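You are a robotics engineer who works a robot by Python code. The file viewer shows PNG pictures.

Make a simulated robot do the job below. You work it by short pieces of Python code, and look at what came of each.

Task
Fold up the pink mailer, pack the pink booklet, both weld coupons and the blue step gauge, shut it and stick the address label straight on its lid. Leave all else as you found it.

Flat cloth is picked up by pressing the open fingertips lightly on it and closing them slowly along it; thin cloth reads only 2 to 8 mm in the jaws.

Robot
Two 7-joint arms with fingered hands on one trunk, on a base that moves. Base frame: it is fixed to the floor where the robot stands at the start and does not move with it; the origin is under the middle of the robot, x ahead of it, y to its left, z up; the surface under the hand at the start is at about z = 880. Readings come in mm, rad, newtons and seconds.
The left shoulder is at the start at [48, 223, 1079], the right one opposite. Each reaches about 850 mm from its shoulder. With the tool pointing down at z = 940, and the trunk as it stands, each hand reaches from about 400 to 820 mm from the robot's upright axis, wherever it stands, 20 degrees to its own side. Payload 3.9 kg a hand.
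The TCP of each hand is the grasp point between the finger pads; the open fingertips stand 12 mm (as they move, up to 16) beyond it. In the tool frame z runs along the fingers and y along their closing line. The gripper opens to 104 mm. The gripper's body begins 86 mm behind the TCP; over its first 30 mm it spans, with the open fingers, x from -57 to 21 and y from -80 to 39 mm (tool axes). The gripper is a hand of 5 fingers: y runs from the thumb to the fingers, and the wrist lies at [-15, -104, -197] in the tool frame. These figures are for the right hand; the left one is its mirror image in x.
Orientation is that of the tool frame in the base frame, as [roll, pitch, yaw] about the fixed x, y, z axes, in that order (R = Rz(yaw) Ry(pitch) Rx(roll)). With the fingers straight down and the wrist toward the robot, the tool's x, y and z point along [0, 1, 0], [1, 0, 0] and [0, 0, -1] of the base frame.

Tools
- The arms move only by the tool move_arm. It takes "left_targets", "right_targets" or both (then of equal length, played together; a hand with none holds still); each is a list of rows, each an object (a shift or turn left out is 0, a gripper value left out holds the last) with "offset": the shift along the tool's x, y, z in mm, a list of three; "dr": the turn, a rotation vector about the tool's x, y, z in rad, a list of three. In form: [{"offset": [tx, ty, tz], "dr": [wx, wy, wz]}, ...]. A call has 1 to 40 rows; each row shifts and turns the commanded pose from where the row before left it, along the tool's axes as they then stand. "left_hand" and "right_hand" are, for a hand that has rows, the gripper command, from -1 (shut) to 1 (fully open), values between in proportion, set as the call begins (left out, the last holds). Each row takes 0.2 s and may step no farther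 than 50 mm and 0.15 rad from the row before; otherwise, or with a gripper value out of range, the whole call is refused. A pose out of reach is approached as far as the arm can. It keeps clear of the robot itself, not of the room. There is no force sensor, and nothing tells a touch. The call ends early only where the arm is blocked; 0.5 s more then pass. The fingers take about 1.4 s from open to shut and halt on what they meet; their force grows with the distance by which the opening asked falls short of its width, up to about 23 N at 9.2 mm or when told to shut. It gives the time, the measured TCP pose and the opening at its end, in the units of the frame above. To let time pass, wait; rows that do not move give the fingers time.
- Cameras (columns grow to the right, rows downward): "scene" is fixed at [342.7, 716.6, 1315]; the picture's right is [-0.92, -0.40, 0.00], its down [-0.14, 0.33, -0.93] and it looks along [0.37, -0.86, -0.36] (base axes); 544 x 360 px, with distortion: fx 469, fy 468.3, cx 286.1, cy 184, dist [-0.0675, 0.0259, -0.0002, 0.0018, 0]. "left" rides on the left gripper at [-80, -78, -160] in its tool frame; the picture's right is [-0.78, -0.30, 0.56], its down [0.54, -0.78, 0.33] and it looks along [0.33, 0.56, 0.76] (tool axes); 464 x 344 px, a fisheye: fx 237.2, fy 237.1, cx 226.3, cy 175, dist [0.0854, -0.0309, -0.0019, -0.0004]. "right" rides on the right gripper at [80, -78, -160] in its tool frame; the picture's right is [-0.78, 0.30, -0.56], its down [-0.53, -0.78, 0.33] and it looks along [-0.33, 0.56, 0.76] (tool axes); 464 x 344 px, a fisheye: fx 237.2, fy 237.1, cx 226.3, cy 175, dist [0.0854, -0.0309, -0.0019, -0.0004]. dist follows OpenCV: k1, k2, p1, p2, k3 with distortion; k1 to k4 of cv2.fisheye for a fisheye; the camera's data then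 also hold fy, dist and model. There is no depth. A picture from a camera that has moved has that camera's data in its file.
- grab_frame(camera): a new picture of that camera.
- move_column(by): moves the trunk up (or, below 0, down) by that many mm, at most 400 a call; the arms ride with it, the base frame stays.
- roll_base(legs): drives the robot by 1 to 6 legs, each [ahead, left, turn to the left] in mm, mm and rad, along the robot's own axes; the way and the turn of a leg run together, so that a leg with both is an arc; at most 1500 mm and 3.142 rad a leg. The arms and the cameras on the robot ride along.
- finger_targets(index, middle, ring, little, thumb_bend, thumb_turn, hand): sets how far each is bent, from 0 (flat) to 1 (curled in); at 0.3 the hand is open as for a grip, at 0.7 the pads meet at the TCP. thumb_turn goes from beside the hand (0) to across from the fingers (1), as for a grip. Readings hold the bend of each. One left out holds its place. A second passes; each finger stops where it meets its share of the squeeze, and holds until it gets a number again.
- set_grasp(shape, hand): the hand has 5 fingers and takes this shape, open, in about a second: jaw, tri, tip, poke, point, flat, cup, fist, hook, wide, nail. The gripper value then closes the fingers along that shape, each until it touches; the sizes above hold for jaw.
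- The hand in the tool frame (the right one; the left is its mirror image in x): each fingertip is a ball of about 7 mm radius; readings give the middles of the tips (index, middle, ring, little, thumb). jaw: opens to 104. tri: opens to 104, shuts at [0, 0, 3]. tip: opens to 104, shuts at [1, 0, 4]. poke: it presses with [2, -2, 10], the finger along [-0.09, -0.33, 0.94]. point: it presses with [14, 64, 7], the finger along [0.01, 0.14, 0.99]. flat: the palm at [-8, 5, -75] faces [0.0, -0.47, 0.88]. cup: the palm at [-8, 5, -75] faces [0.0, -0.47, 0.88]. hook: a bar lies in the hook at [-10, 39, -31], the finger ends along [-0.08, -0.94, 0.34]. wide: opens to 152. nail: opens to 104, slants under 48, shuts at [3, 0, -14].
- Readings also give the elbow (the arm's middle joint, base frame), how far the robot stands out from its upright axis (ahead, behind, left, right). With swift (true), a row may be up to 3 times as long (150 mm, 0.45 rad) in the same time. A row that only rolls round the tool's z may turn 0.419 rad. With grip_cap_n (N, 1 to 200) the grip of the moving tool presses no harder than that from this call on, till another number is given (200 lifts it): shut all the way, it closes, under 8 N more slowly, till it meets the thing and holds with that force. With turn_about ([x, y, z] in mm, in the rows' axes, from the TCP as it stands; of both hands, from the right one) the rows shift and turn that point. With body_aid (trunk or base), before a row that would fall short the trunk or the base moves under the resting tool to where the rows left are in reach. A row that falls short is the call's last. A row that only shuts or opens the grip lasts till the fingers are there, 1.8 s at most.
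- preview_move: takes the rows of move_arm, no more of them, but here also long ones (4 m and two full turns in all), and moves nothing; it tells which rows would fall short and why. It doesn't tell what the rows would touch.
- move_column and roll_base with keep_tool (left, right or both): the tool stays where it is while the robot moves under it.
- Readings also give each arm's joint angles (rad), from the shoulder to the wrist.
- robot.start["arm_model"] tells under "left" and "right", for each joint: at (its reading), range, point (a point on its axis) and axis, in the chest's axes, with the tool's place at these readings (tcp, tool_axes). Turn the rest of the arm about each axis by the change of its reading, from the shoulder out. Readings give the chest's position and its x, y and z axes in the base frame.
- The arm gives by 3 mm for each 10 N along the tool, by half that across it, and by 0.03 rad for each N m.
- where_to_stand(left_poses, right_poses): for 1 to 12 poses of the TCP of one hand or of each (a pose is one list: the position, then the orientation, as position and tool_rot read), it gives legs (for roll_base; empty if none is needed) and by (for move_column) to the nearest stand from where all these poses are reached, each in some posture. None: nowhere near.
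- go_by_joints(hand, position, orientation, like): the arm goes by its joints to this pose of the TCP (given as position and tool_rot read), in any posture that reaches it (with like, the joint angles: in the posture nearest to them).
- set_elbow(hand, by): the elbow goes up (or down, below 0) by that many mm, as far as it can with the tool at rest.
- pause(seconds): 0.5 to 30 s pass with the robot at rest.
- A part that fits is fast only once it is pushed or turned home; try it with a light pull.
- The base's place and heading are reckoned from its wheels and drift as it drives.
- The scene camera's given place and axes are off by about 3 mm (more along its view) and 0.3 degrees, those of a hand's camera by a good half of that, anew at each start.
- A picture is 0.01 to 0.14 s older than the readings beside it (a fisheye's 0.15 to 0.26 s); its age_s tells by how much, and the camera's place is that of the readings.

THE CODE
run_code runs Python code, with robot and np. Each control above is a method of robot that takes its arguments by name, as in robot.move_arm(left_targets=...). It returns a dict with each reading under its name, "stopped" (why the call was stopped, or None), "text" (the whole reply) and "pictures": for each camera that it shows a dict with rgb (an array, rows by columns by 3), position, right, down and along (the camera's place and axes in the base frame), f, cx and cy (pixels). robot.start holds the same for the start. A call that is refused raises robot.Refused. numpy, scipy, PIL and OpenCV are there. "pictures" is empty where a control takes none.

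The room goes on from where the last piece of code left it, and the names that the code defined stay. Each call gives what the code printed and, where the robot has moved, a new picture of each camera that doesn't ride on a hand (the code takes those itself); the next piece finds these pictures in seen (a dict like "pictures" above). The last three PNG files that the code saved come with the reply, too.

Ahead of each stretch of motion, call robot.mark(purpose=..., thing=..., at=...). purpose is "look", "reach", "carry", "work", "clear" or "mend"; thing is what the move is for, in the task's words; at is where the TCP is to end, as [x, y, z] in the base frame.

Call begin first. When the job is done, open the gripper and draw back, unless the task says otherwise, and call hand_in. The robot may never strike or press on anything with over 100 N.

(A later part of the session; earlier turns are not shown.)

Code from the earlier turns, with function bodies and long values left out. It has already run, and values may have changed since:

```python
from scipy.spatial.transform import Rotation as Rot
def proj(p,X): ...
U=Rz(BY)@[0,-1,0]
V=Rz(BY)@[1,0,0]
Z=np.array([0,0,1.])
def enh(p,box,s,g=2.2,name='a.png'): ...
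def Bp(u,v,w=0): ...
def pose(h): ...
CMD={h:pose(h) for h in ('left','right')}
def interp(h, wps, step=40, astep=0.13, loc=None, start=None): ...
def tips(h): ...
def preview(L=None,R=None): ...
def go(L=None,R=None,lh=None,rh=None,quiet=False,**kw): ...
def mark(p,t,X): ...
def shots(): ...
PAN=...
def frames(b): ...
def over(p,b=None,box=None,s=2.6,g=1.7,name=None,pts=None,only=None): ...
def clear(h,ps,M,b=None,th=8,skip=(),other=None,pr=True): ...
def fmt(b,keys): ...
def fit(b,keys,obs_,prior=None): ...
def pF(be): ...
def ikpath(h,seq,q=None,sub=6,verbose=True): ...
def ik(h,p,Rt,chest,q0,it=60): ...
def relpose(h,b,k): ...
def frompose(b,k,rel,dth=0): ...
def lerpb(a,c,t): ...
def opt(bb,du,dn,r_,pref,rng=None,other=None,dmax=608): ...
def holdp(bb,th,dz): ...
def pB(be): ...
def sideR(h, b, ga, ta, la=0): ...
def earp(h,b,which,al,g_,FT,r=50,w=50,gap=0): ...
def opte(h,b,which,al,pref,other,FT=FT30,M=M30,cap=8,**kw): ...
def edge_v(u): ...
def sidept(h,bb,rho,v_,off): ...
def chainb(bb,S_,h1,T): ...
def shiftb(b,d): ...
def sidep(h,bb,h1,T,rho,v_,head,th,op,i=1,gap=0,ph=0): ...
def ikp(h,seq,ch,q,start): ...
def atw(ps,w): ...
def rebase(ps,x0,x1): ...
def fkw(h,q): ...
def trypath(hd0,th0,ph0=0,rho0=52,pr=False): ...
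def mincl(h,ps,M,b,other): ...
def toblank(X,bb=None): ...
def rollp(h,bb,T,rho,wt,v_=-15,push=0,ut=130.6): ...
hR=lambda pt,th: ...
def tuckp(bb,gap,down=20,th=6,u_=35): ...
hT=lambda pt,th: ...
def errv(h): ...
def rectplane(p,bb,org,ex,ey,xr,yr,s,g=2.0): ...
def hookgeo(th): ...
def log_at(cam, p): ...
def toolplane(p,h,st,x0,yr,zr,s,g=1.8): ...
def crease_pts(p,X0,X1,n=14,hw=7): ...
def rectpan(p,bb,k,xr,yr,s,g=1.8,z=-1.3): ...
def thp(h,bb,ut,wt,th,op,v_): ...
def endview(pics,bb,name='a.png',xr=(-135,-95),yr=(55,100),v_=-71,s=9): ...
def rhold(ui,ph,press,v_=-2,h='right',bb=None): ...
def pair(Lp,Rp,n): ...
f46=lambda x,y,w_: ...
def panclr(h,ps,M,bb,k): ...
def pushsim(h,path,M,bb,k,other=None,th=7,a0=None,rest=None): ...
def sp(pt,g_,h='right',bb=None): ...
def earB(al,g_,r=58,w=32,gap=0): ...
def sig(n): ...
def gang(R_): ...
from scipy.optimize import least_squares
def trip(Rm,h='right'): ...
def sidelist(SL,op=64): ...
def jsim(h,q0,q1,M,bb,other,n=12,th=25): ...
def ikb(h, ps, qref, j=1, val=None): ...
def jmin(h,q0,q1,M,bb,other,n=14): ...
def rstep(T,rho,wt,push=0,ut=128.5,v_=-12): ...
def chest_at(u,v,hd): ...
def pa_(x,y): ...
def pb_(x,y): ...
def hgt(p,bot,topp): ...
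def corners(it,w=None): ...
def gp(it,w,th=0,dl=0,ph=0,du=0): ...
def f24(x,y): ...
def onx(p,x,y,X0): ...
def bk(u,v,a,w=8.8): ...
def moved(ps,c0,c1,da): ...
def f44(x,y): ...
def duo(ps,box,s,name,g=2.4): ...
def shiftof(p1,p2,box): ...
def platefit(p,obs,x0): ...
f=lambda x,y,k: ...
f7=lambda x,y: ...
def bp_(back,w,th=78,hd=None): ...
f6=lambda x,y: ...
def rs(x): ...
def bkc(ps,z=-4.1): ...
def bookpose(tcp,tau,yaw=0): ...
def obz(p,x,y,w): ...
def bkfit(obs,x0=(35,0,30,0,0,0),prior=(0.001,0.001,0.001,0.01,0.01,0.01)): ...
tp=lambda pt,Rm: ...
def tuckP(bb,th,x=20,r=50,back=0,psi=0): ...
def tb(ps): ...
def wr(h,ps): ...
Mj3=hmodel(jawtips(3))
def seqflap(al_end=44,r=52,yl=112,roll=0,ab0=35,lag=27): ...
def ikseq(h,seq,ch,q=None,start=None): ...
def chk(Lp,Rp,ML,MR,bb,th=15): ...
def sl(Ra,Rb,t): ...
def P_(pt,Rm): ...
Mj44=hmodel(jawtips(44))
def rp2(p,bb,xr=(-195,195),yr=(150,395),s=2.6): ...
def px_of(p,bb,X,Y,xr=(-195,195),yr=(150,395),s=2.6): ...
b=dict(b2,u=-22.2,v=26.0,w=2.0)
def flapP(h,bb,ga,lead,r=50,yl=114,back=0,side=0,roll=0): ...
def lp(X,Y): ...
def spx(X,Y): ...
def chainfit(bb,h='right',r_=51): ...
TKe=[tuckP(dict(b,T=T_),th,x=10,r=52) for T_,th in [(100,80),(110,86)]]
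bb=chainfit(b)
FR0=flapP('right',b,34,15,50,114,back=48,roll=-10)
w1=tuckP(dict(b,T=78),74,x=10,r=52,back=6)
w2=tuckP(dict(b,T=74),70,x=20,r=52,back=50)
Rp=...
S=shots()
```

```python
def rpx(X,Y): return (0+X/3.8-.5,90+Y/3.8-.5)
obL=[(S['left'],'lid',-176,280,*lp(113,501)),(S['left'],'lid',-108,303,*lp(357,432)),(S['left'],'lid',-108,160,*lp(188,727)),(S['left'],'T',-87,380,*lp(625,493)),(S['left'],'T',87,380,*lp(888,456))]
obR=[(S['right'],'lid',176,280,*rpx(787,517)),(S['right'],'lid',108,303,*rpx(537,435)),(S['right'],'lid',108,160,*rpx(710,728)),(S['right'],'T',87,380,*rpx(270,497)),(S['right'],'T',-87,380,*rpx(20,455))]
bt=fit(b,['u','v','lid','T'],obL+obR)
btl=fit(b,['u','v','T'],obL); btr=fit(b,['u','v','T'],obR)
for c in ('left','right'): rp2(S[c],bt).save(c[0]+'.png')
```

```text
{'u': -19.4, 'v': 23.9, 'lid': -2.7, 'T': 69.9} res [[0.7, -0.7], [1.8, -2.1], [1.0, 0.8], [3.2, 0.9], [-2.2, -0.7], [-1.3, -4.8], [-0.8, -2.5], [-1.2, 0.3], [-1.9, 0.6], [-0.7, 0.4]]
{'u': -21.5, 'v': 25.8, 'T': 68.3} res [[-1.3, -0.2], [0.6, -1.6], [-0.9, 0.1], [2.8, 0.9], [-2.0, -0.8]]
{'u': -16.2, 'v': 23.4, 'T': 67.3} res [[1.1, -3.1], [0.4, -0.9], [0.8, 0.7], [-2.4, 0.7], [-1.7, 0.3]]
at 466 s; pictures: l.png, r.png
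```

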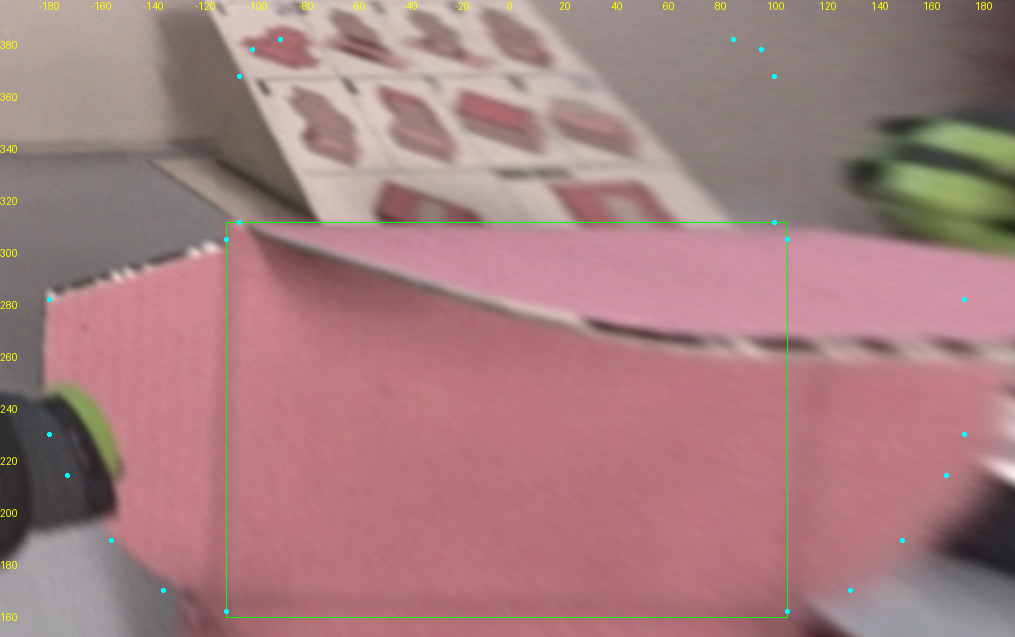

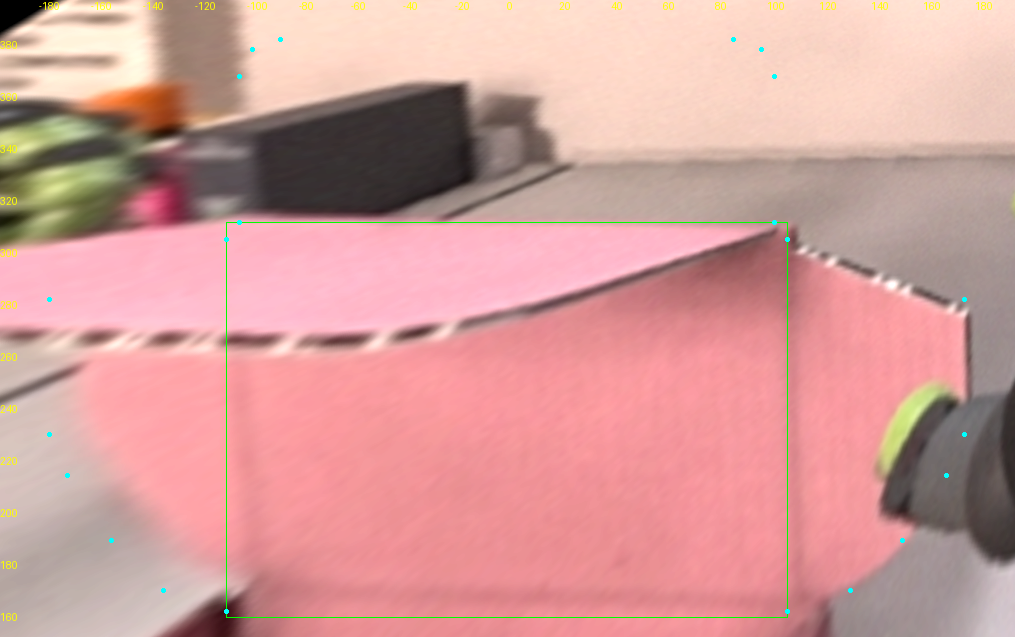

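```python
ob=obL+obR
for c,lst in {'left':[((-108,260),(220,358)),((108,250),(819,385)),((108,200),(814,510)),((-108,200),(221,510))],'right':[((108,260),(793,358)),((108,200),(795,510)),((-108,250),(243,385)),((-108,200),(250,510))]}.items():
    for (x,y),(X,Y) in lst: ob.append((S[c],'lid',x,None,*px_of(S[c],bt,X,Y)))
def fit2(b,keys,obs_):
    def rs(x):
        bb=dict(b); bb.update(zip(keys,x)); Fm=frames(bb); r=[]
        for p,k,x_,y_,a,c in obs_:
            if y_ is not None and x_ is not None: r+=list(proj(p,Fm[k][0]@[x_,y_,0]+Fm[k][1])[0]-[a,c]); continue
            Pp=np.array(PAN[k][2],float); t=np.linspace(Pp[:,1].min()-10,Pp[:,1].max()+10,80) if y_ is None else np.linspace(Pp[:,0].min()-10,Pp[:,0].max()+10,80)
            L=np.c_[np.full(80,x_),t,np.zeros(80)] if y_ is None else np.c_[t,np.full(80,y_),np.zeros(80)]
            P=proj(p,L@Fm[k][0].T+Fm[k][1]); i=min(78,np.argmin(np.linalg.norm(P-[a,c],axis=1))); d=P[i+1]-P[i]; d/=np.linalg.norm(d); r.append(d[0]*(c-P[i][1])-d[1]*(a-P[i][0]))
        return np.r_[r,(x-[b[k] for k in keys])*0.02]
    s=least_squares(rs,[b[k] for k in keys]); bb=dict(b); bb.update(zip(keys,s.x)); print(fmt(bb,keys),s.fun[:-len(keys)].round(1).tolist()); return bb
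for c,lst in {'left':[(400,600),(650,606)],'right':[(400,594),(700,600)]}.items():
    for X,Y in lst: ob.append((S[c],'lid',None,157.6,*px_of(S[c],bt,X,Y)))
bt2=fit2(b,['u','v','yaw','lid','T','w'],ob)
for c in ('left','right'): rp2(S[c],bt2).save(c[0]+'.png')
over(S['scene'],bt2,box=(250,30,450,240),name='s.png',s=4.5)
```

```text
{'u': -18.8, 'v': 27.4, 'yaw': -9.1, 'lid': -1.2, 'T': 65.9, 'w': -1.4} [-0.0, -0.4, 0.8, -0.5, -0.4, -1.1, 1.7, -0.4, -2.2, -0.4, 0.1, -0.9, 0.6, 0.9, 0.9, 0.4, -1.6, 1.2, 0.5, -0.4, -0.4, 2.1, 2.2, 0.7, 0.7, 0.2, -0.4, -0.5, -0.8, -0.7, -1.2, -1.6]
at 466 s; pictures: l.png, r.png, s.png
```

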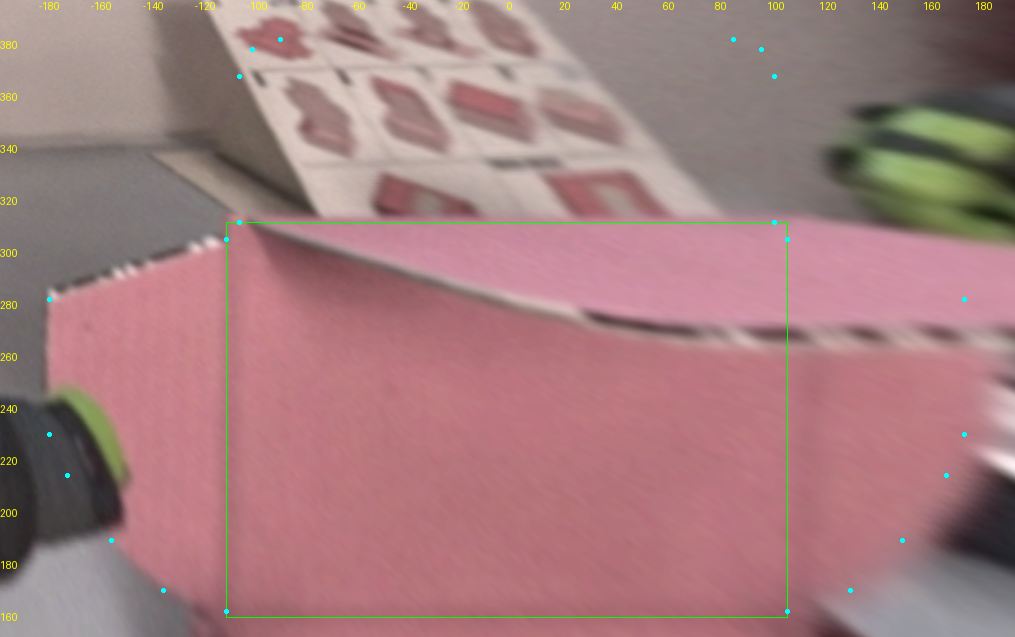

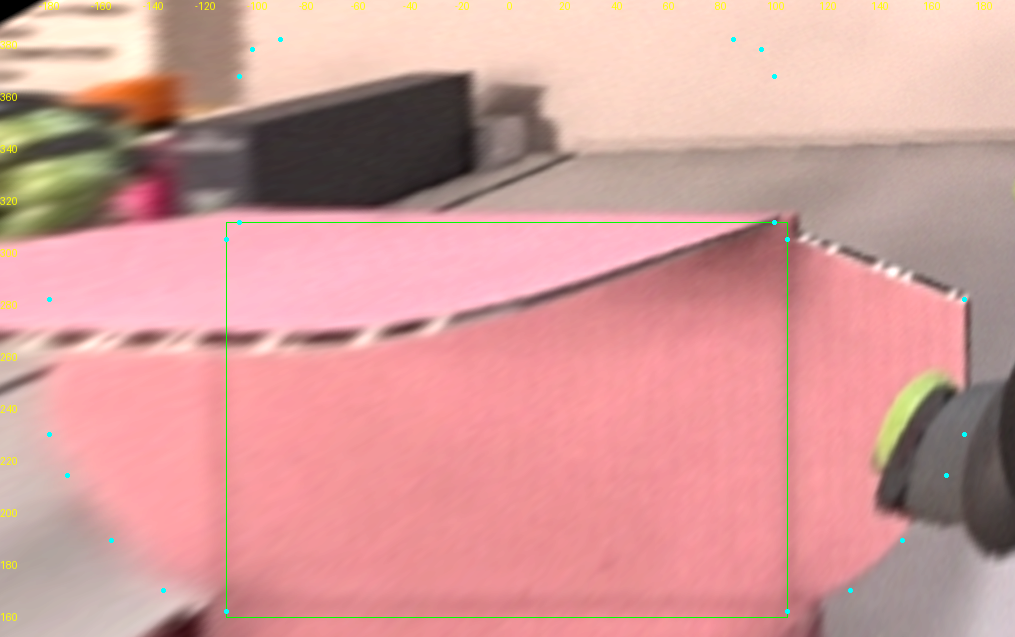

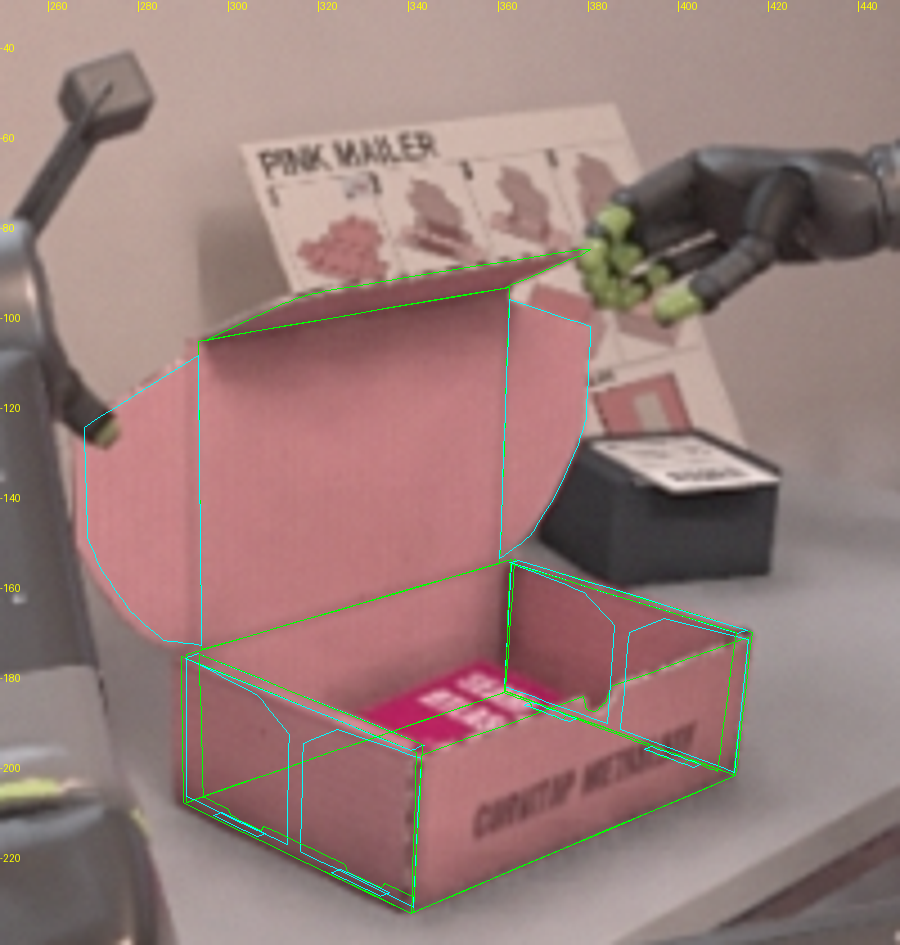

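```python
b=dict(bt2,u=-20.0,v=27.0,yaw=-9.0,w=0.5,lid=-1.4,T=67.0)
OFF={'left':-1.5*U+1*V+1*Z,'right':-2.5*U+3*V-1*Z}
def off(h,ps): return (ps[0]+OFF[h],ps[1])
def fl(d_,al,bb=None,r_=50,yl=114,back=0):
    bb=dict(bb or b,dR=d_,dL=d_,lid=al)
    lead=np.interp(d_,[0,101],[13,-27]); ab=np.interp(d_,[0,101],[35,27])-np.interp(al,[4,44],[0,11])
    return bb,off('left',flapP('left',bb,ab+al,lead,r_,yl,back=back,roll=-10)),off('right',flapP('right',bb,ab+al,lead,r_,yl,back=back,roll=-10))
FS=[fl(d_,-1.4+d_*0.04) for d_ in np.linspace(0,101,12)]
FS2=[fl(101,al) for al in np.linspace(2.6,43,8)[1:]]
for bb,pl,ps in FS[::3]+FS2[::2]: print(round(bb['dR']),round(bb['lid']),tb(ps),wr('right',ps),clear('right',ps,Mj3,bb,12,other=(pl,Mj3)))
La=interp('left',[fl(0,-1.4,back=26)[1],FS[0][1]],step=14); Ra=interp('right',[fl(0,-1.4,back=26)[2],FS[0][2]],step=14)
chk(La,Ra,Mj44,Mj44,b,12)
preview(La+[x[1] for x in FS[1:]+FS2],Ra+[x[2] for x in FS[1:]+FS2])
```

```text
0 -1 [157.  85. 194.] (array([317., -55., 264.]), 467) ['dR/tt -3', 'dR/th 1']
28 0 [152.  59. 194.] (array([ 263., -119.,  271.]), 399) ['dR/tt -1', 'dR/t0 -0']
55 1 [137.  37. 193.] (array([ 193., -164.,  272.]), 356) ['dR/t0 -2', 'dR/tt 0']
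83 2 [114.  26. 192.] (array([ 113., -184.,  268.]), 353) ['dR/t0 -5', 'dR/t1 -2']
101 8 [ 98.  13. 185.] (array([  60., -196.,  252.]), 361) ['dR/t0 -6', 'dR/th -4']
101 20 [ 98.  -7. 170.] (array([  63., -220.,  226.]), 336) ['dR/t0 -6', 'dR/t1 -3']
101 31 [ 98. -23. 151.] (array([  67., -240.,  195.]), 316) ['dR/t0 -6', 'dR/t1 -3']
101 43 [ 98. -35. 129.] (array([  71., -255.,  161.]), 303) ['T/th 11', 'eFR/f3 6', 'eFR/t3 8', 'dR/t0 -6', 'dR/t1 -3', 'oR/f3 2', 'oR/t3 5', 'sR/t3 -0', 'sR/f3 0', 'iR/t3 1', 'iR/f3 4']
0 [-199.   69.  219.] [] | [187.  76. 216.] []
1 [-191.   73.  215.] [] | [179.  79. 208.] []
2 [-183.   77.  210.] [] | [168.  82. 201.] []
3 [-173.   80.  203.] [] | [157.  85. 194.] []
4 [-162.   83.  196.] [] | [157.  85. 194.] []
23 rows: every row is in reach
left fingertips at the last pose, as now bent (base frame): [[640.0, -121.0, 1012.0], [637.0, -119.0, 995.0], [632.0, -114.0, 980.0], [622.0, -103.0, 968.0], [596.0, -159.0, 1011.0]]
right fingertips at the last pose, as now bent (base frame): [[530.0, -344.0, 1011.0], [527.0, -343.0, 995.0], [520.0, -341.0, 980.0], [504.0, -341.0, 967.0], [534.0, -285.0, 1010.0]]
at 466 s; pictures: scene
```

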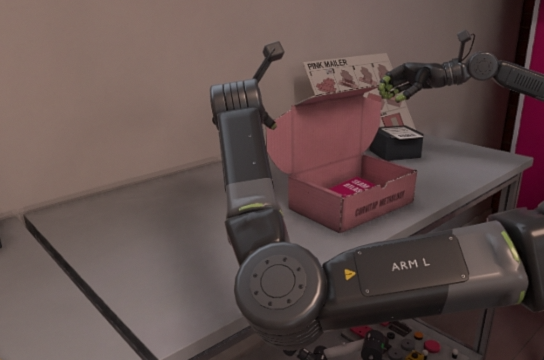

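```python
mark('reach','mailer dust flaps',FS[0][2][0])
r=go(La,Ra)
r=go([FS[0][1]],[FS[0][2]],lh=-1,rh=-1)
def ptips(h,bb,k):
    Rm,t=frames(bb)[k]; return ((np.array([Bp(*x) for x in tips(h)])-t)@Rm).round(1).tolist()
print(ptips('left',b,'dL')); print(ptips('right',b,'dR'))
mark('work','mailer dust flaps',FS[-1][2][0])
r=go([x[1] for x in FS[1:8]],[x[2] for x in FS[1:8]])
S=shots(); bb=FS[7][0]; print(bb['dR'])
print(ptips('left',bb,'dL')); print(ptips('right',bb,'dR'))
over(S['scene'],bb,box=(230,30,450,260),name='s.png',s=4)
over(S['left'],bb,name='l.png',s=2)
over(S['right'],bb,name='r.png',s=2)
```

```text
left tcp [-165.   131.5  193.5] err [ 2.1 -2.7 -2.6] rot err 0.001 w 42.3 q [ 1.33  0.76 -0.74  1.53  1.42 -0.83  0.83] elb [-499. -197.  119.]
right tcp [150.9  86.3 193. ] err [ 2.1  0.4 -1.1] rot err 0.004 w 43.0 q [ 1.66  0.98 -1.29  1.62  1.55 -0.53  1.  ] elb [ 411. -344.  192.]
left tcp [-164.6  131.4  193.3] err [ 2.5 -2.8 -2.8] rot err 0.003 w 0.2 q [ 1.33  0.76 -0.74  1.53  1.42 -0.83  0.83] elb [-499. -199.  118.]
right tcp [149.5  84.4 194.6] err [ 0.7 -1.5  0.5] rot err 0.004 w 0.0 q [ 1.66  0.98 -1.29  1.62  1.54 -0.53  1.01] elb [ 413. -347.  193.]
[[-155.5, 273.8, -7.6], [-164.0, 263.0, -7.1], [-175.2, 250.8, -6.0], [-194.6, 244.8, -7.3], [-155.7, 269.0, 5.6]]
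[[150.6, 277.5, -6.7], [162.4, 264.1, -7.4], [173.9, 251.1, -6.5], [192.6, 245.5, -6.9], [155.5, 270.7, 5.3]]
left tcp [-146.7   77.9  191.5] err [ 1.  -0.3 -3.5] rot err 0.01 w 0.2 q [ 1.31  0.64 -0.85  2.06  0.4  -1.53  2.14] elb [-466. -183.  114.]
right tcp [117.3  37.  195.3] err [ 4.2 -1.6  2.3] rot err 0.007 w 0.0 q [ 1.67  0.82 -1.28  2.11  0.53 -1.45  2.47] elb [ 381. -307.  199.]
64.27272727272727
[[-148.3, 277.9, -7.6], [-161.6, 259.9, -9.1], [-173.6, 247.5, -9.8], [-190.4, 240.0, -16.3], [-158.6, 271.4, 4.0]]
[[152.9, 276.0, -7.2], [162.9, 262.6, -7.8], [173.3, 252.0, -8.4], [189.7, 243.7, -14.1], [159.2, 272.7, 4.8]]
at 473 s; pictures: scene, s.png, l.png, r.png
```

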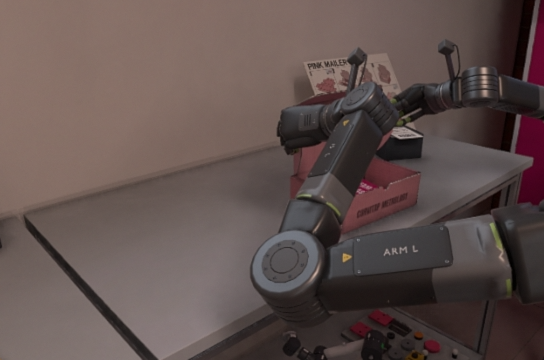

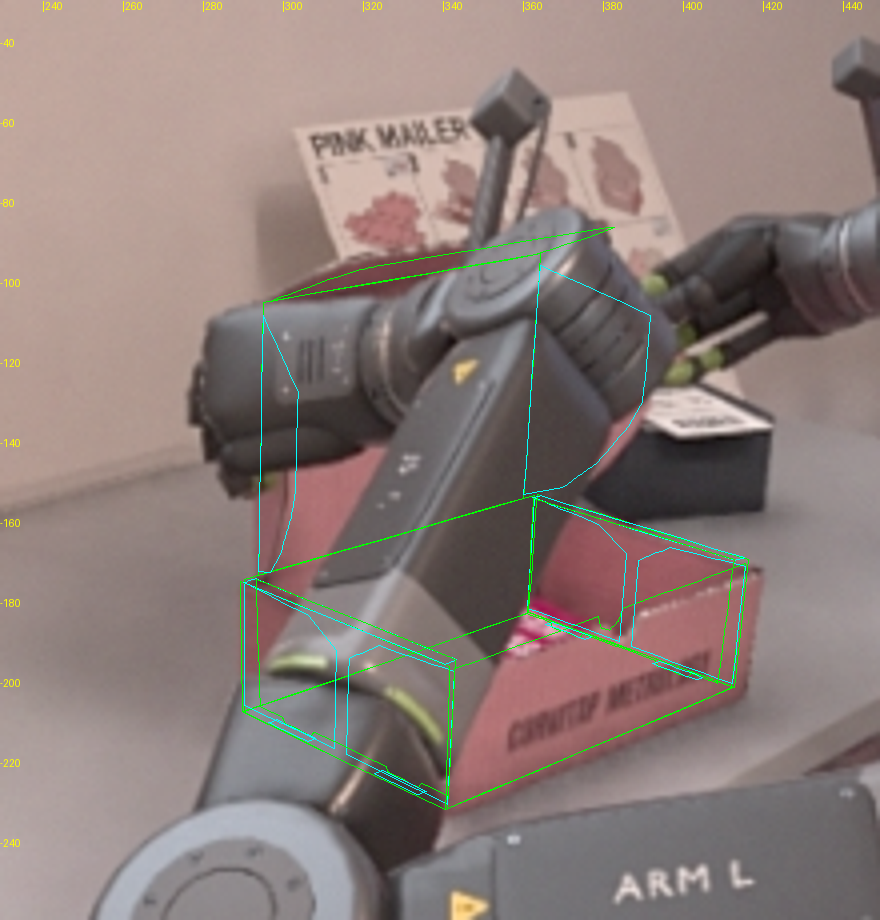

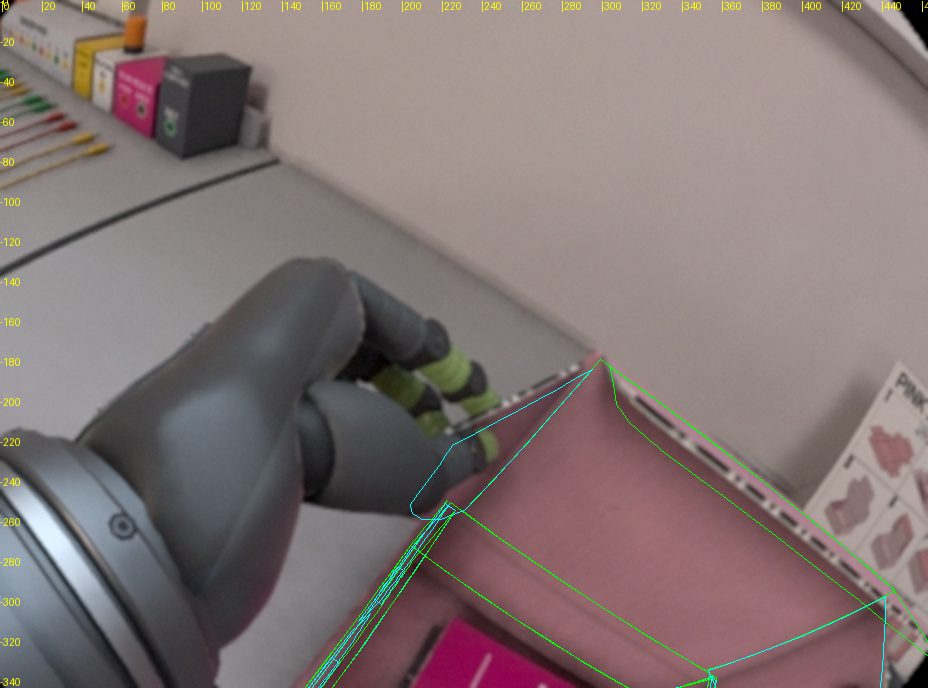

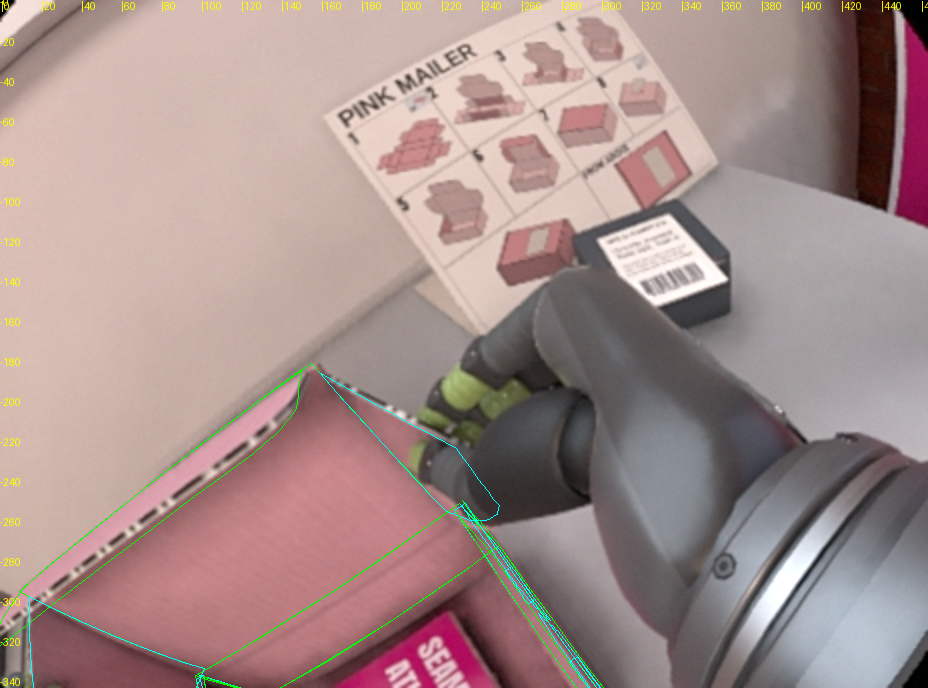

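```python
enh(S['left'],(190,160,464,344),3.6,1.9,'l.png'); enh(S['right'],(0,160,274,344),3.6,1.5,'r.png'); enh(S['scene'],(320,150,430,240),8,1.7,'s.png')
```

```text
at 473 s; pictures: l.png, r.png, s.png
```

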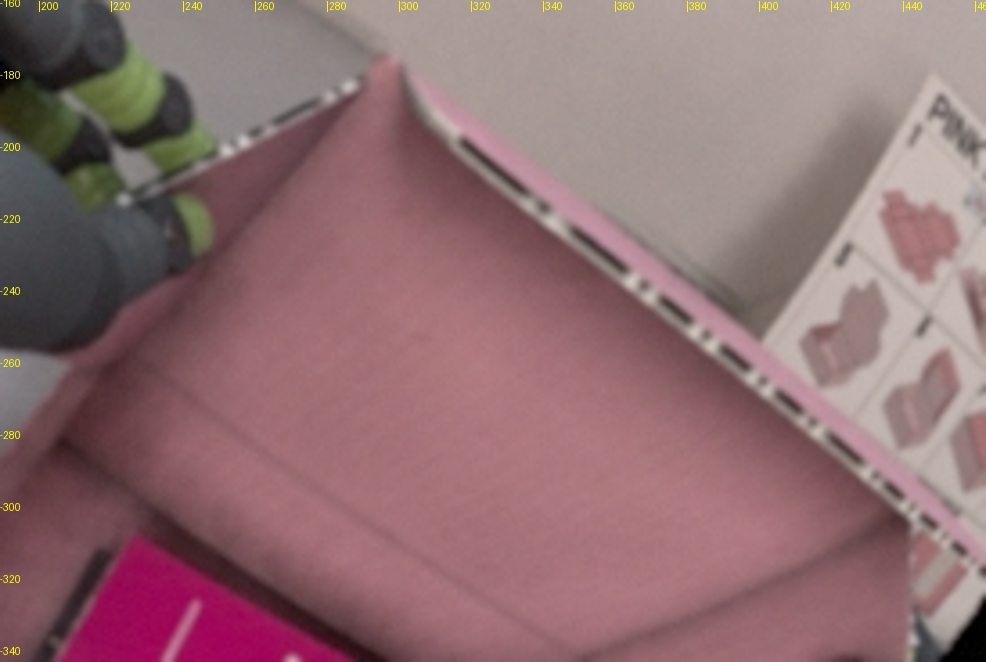

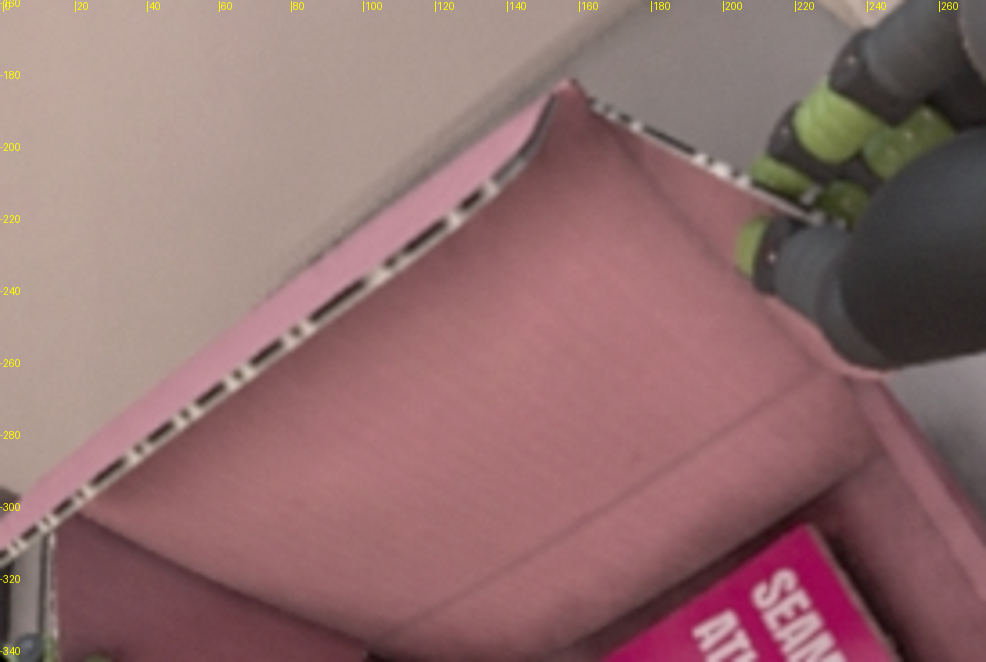

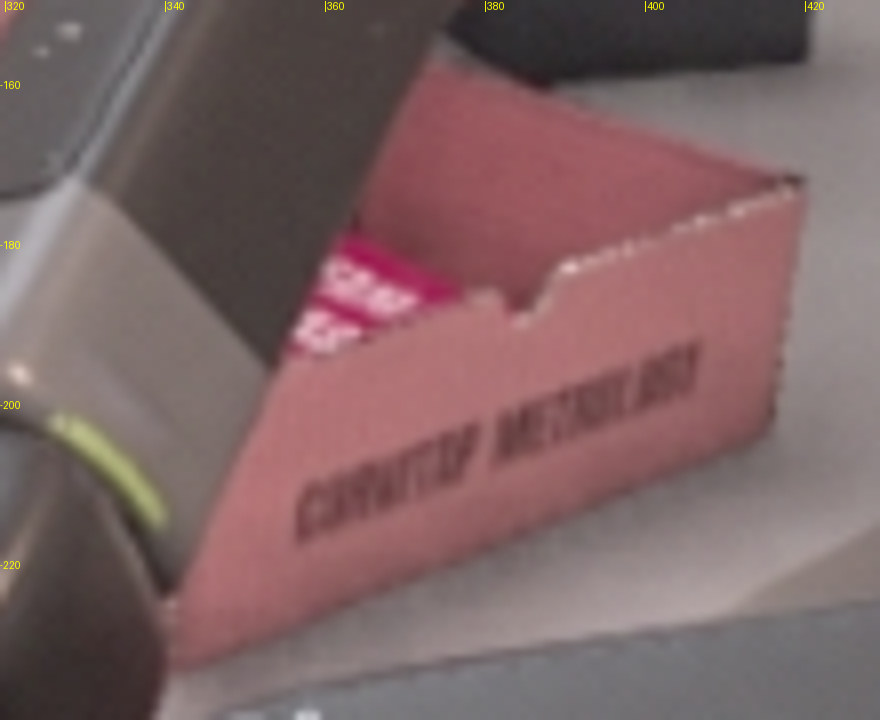

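```python
def mk(x0,y0,s): return lambda X,Y:(x0+X/s-.5,y0+Y/s-.5)
lq=mk(190,160,3.6); rq=mk(0,160,3.6); sq_=mk(320,150,8)
L_,R_,Sc=S['left'],S['right'],S['scene']
ob=[(L_,'lid',None,157.6,*lq(200,402)),(L_,'lid',None,157.6,*lq(500,607)),(L_,'lid',-108,309.6,*lq(390,68)),(L_,'lid',108,None,*lq(800,560)),(L_,'lid',-108,None,*lq(260,215)),(L_,'dL',-176,280,*lq(125,208)),(L_,'base',None,78.6,*lq(100,470)),(L_,'dR',176,None,*lq(908,600)),(L_,'T',None,380,*lq(700,345)),
 (R_,'lid',None,157.6,*rq(750,415)),(R_,'lid',None,157.6,*rq(450,598)),(R_,'lid',108,309.6,*rq(568,88)),(R_,'lid',-108,None,*rq(200,572)),(R_,'lid',108,None,*rq(680,215)),(R_,'base',None,78.6,*rq(840,485)),(R_,'dL',-176,None,*rq(57,590)),(R_,'T',None,380,*rq(300,338)),(R_,'dR',176,280,*rq(835,230))]
obs_=[(Sc,'base',-119.5,-78.6,*sq_(175,668)),(Sc,'base',119.5,-78.6,*sq_(768,428))]
bt=fit2(dict(FS[7][0],v=14,lid=-4),['u','v','yaw','lid','T','dL','dR'],ob)
bt=fit2(bt,['u','v','yaw','lid','T','dL','dR'],ob+obs_)
print(ptips('left',bt,'dL')); print(ptips('right',bt,'dR'))
over(Sc,bt,box=(230,30,450,260),name='s.png',s=4)
over(L_,bt,box=(190,160,464,344),s=3.6,name='l.png'); over(R_,bt,box=(0,160,274,344),s=3.6,name='r.png')
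```

```text
{'u': -24.4, 'v': 19.4, 'yaw': -10.4, 'lid': -5.5, 'T': 74.6, 'dL': 66.1, 'dR': 62.2} [0.7, 0.5, 3.5, -5.7, 3.3, -0.7, 9.9, -6.9, 3.5, -26.5, -0.9, 0.2, -0.4, -4.1, -5.6, -3.3, 0.6, 2.3, 25.9, 0.9, -9.5, -7.0]
{'u': -24.2, 'v': 19.4, 'yaw': -10.4, 'lid': -5.5, 'T': 74.6, 'dL': 66.0, 'dR': 62.4} [0.7, 0.5, 3.6, -5.6, 3.3, -0.7, 9.9, -6.8, 3.5, -26.5, -1.0, 0.3, -0.5, -4.1, -5.7, -3.3, 0.5, 2.4, 26.0, 1.0, -9.6, -7.0, -0.4, 0.5, 0.1, 0.3]
[[-155.2, 273.7, -3.7], [-166.5, 254.6, -6.1], [-177.1, 241.0, -7.5], [-193.0, 232.0, -14.5], [-164.8, 265.6, 7.5]]
[[155.8, 271.9, -6.4], [164.5, 257.7, -7.6], [173.7, 246.1, -8.7], [189.2, 236.4, -14.8], [161.6, 267.4, 5.5]]
at 473 s; pictures: s.png, l.png, r.png
```

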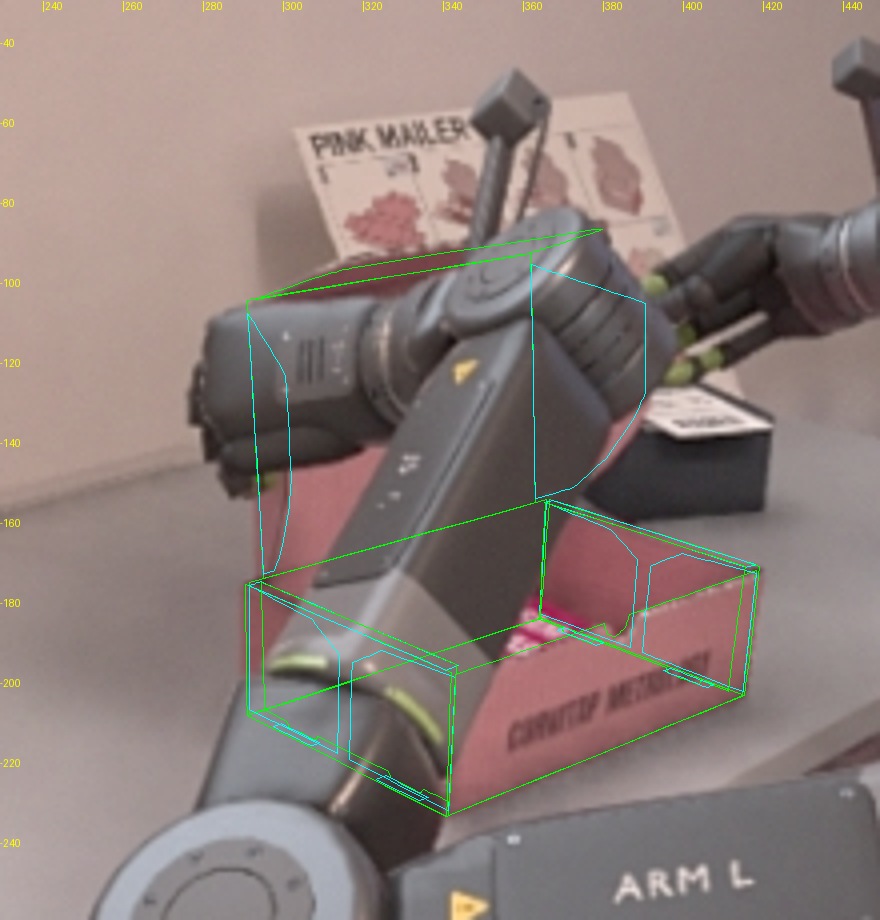

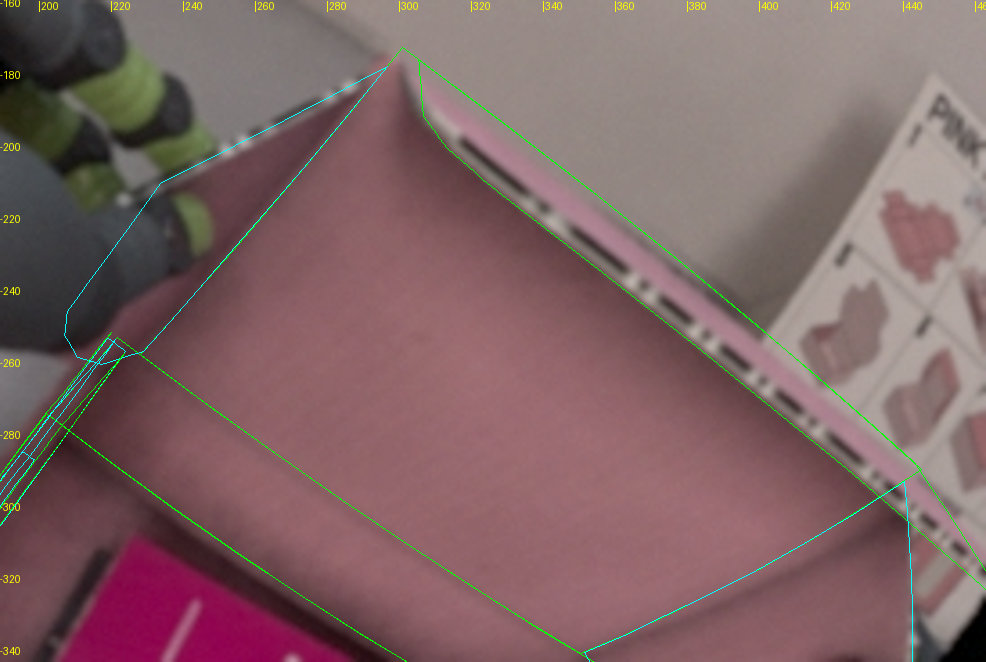

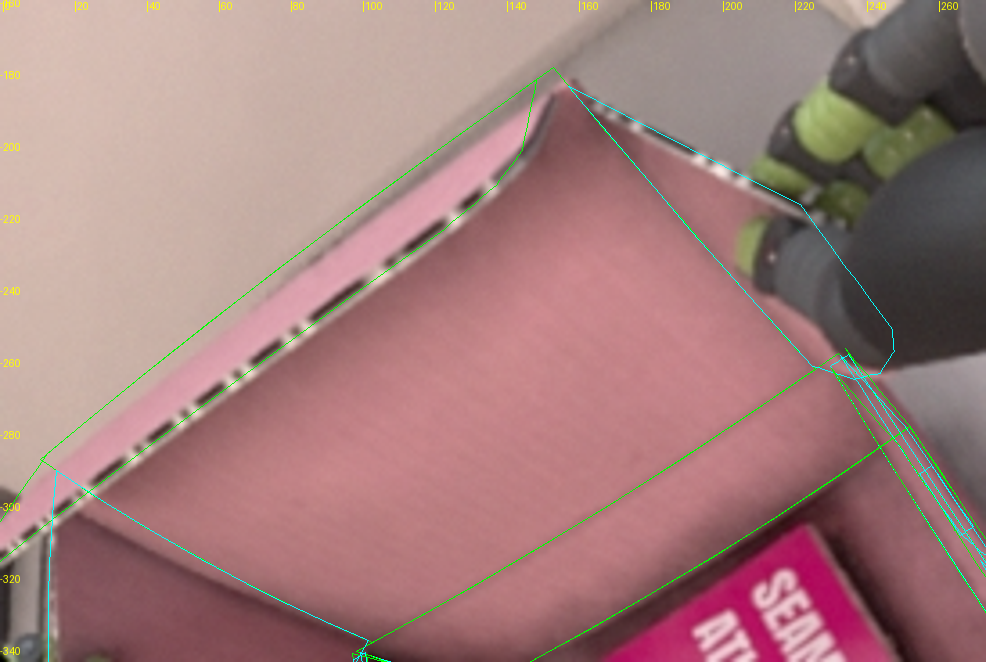

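```python
ob2=[o for o in ob if not (o[1] in('dL','dR') and o[3] is None)]
bt=fit2(dict(bt,T=67),['u','v','yaw','lid','T','dL','dR','B'],ob2+obs_)
bt=fit2(dict(bt,T=67),['u','v','yaw','lid','T','dL','dR','B','w'],ob2+obs_)
print(ptips('left',bt,'dL')); print(ptips('right',bt,'dR'))
over(Sc,bt,box=(230,30,450,260),name='s.png',s=4)
over(L_,bt,box=(190,160,464,344),s=3.6,name='l.png'); over(R_,bt,box=(0,160,274,344),s=3.6,name='r.png')
```

```text
{'u': -24.7, 'v': 15.9, 'yaw': -10.3, 'lid': 1.2, 'T': 65.7, 'dL': 63.3, 'dR': 59.8, 'B': 87.4} [0.6, 0.5, 1.3, -0.2, -1.3, -1.6, 0.1, -0.0, 1.4, -0.6, 0.3, -0.5, -2.0, 0.1, 0.3, 1.6, 0.3, 0.6, -0.0, -0.0, 1.0, 1.2, 1.4, 0.8]
{'u': -24.4, 'v': 16.8, 'yaw': -10.3, 'lid': 1.0, 'T': 65.4, 'dL': 63.2, 'dR': 60.0, 'B': 87.5, 'w': -1.3} [0.4, 0.4, 0.6, 0.4, -0.4, -1.5, 0.1, -0.1, 1.4, -0.7, 0.1, -0.7, -1.1, 0.5, -0.5, 1.3, 0.4, 0.7, -0.2, -0.1, 0.7, 1.8, 0.9, 1.3]
[[-149.0, 278.2, -4.8], [-161.7, 259.7, -6.0], [-173.1, 246.8, -6.5], [-189.8, 238.7, -12.5], [-158.6, 271.0, 7.1]]
[[150.0, 276.2, -7.6], [159.6, 262.5, -8.0], [169.5, 251.5, -8.2], [185.8, 242.6, -13.3], [155.5, 272.5, 4.7]]
at 473 s; pictures: s.png, l.png, r.png
```

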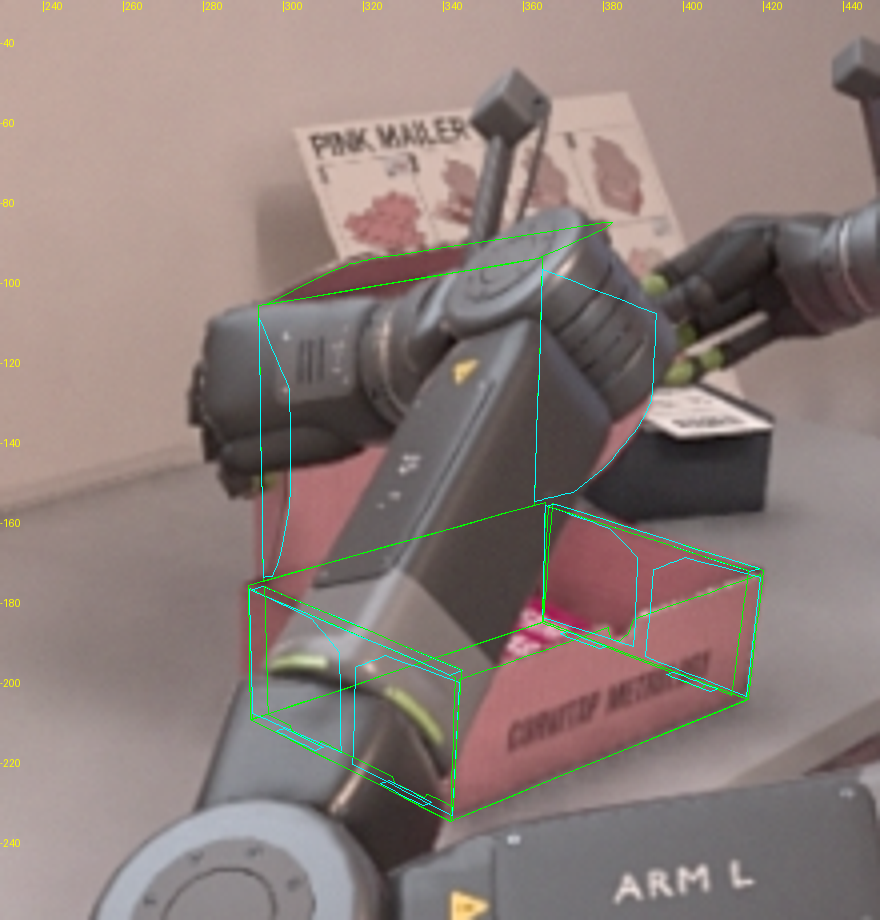

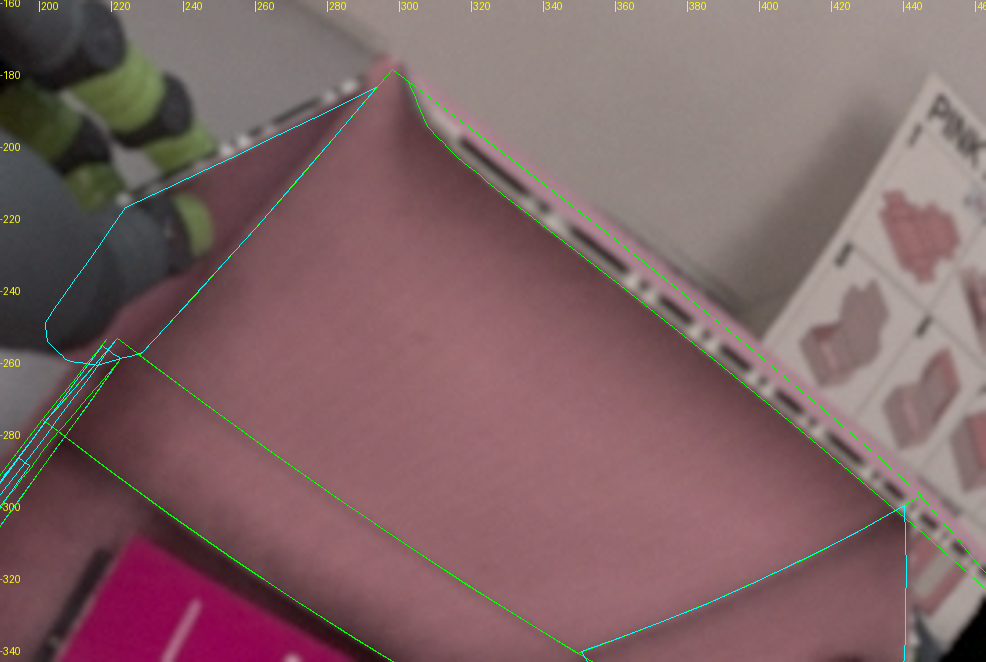

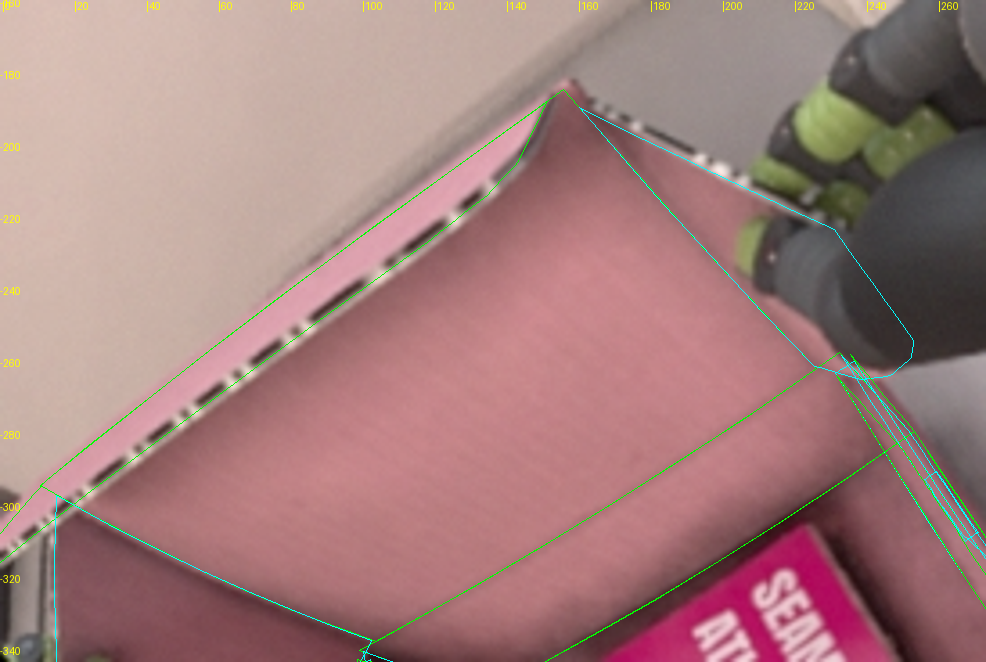

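```python
b=dict(bt,w=-0.5)
def holdloc(h,bb):
    k='dL' if h=='left' else 'dR'; Rm,t=frames(bb)[k]; return (pose(h)[0]-t)@Rm, CMD[h][0]-pose(h)[0]
HL={h:holdloc(h,b) for h in ('left','right')}; print(HL)
def fl2(dL_,dR_,al,ab,lead,bb0=None,roll=-10):
    bb=dict(bb0 or b,dL=dL_,dR=dR_,lid=al); out=[bb]
    for h,k in (('left','dL'),('right','dR')):
        Rm,t=frames(bb)[k]; out.append((Rm@HL[h][0]+t+HL[h][1],flapP(h,bb,ab+al+bb['B']-90,lead,roll=roll)[1]))
    return out
t0=fl2(b['dL'],b['dR'],b['lid'],30,-11)
for h,ps in zip(('left','right'),t0[1:]): print(np.linalg.norm(ps[0]-CMD[h][0]),np.degrees(Rot.from_matrix(CMD[h][1].T@ps[1]).as_rotvec()).round(1))
FS=[fl2(b['dL']+(100-b['dL'])*t,b['dR']+(100-b['dR'])*t,b['lid']+2*t,30-2*t,-11-16*t) for t in np.linspace(0,1,6)[1:]]
for bb,pl,ps in FS: print(round(bb['dR']),tb(pl),tb(ps),wr('right',ps),clear('right',ps,Mj3,bb,12,other=(pl,Mj3)))
preview([x[1] for x in FS],[x[2] for x in FS])
```

```text
{'left': (array([-160.43748002,  269.43357792,    0.46847985]), array([0.58452953, 0.90548714, 3.53876718])), 'right': (array([156.55776182, 273.42635702,  -4.02726703]), array([ 2.82601413,  3.51081394, -2.26123282]))}
8.526512829121202e-14 [ 1.2 -0.4  0.2]
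1.1368683772161603e-13 [ 1.7  0.5 -0.4]
68 [-126.   35.  195.] [126.  42. 193.] (array([ 158., -165.,  271.]), 348) ['dR/t0 -3', 'dR/t1 -1']
76 [-120.   32.  194.] [119.  38. 193.] (array([ 134., -170.,  270.]), 349) ['dR/t0 -4', 'dR/th -1']
84 [-113.   31.  194.] [113.  36. 192.] (array([ 111., -174.,  269.]), 354) ['dR/t0 -5', 'dR/th -2']
92 [-106.   30.  194.] [106.  34. 192.] (array([  87., -175.,  268.]), 363) ['dR/t0 -5', 'dR/th -3']
100 [-100.   30.  193.] [ 99.  34. 192.] (array([  63., -174.,  266.]), 374) ['dR/t0 -6', 'dR/th -4']
5 rows: every row is in reach
left fingertips at the last pose, as now bent (base frame): [[680.0, -166.0, 1082.0], [669.0, -160.0, 1060.0], [659.0, -155.0, 1048.0], [648.0, -141.0, 1038.0], [666.0, -171.0, 1074.0]]
right fingertips at the last pose, as now bent (base frame): [[583.0, -345.0, 1073.0], [576.0, -340.0, 1059.0], [566.0, -336.0, 1047.0], [550.0, -333.0, 1037.0], [582.0, -331.0, 1071.0]]
at 473 s; pictures: scene
```

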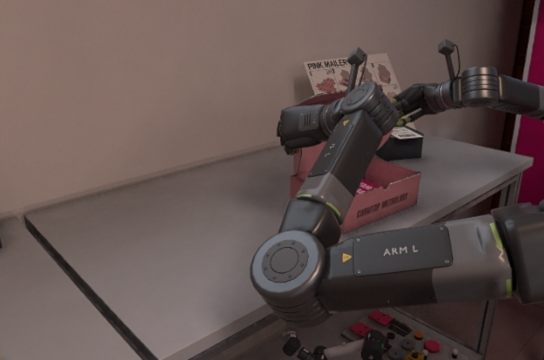

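```python
r=go([x[1] for x in FS],[x[2] for x in FS])
S=shots(); bb=FS[-1][0]
print(ptips('left',bb,'dL')); print(ptips('right',bb,'dR'))
L_,R_,Sc=S['left'],S['right'],S['scene']
over(Sc,bb,box=(230,30,450,260),name='s.png',s=4)
over(L_,bb,box=(150,140,464,344),s=3.2,name='l.png'); over(R_,bb,box=(0,140,314,344),s=3.2,name='r.png')
```

```text
left tcp [-120.4   62.1  191.9] err [-3.4 -1.8 -1.5] rot err 0.029 w 0.2 q [ 1.38  0.36 -0.97  2.01  0.09 -1.99  2.46] elb [-376. -151.  110.]
right tcp [ 87.4  29.1 193.6] err [ 8.3 -3.   2. ] rot err 0.027 w 0.0 q [ 1.7   0.47 -1.33  2.01  0.42 -2.03  2.85] elb [ 295. -230.  204.]
[[-149.2, 280.0, -6.9], [-160.5, 258.3, -9.9], [-172.1, 247.2, -10.5], [-187.7, 237.7, -19.0], [-161.8, 273.2, 2.8]]
[[147.4, 275.8, -10.1], [155.2, 262.0, -12.2], [167.3, 248.4, -13.5], [182.8, 240.1, -20.7], [157.1, 272.8, -0.2]]
at 475 s; pictures: scene, s.png, l.png, r.png
```

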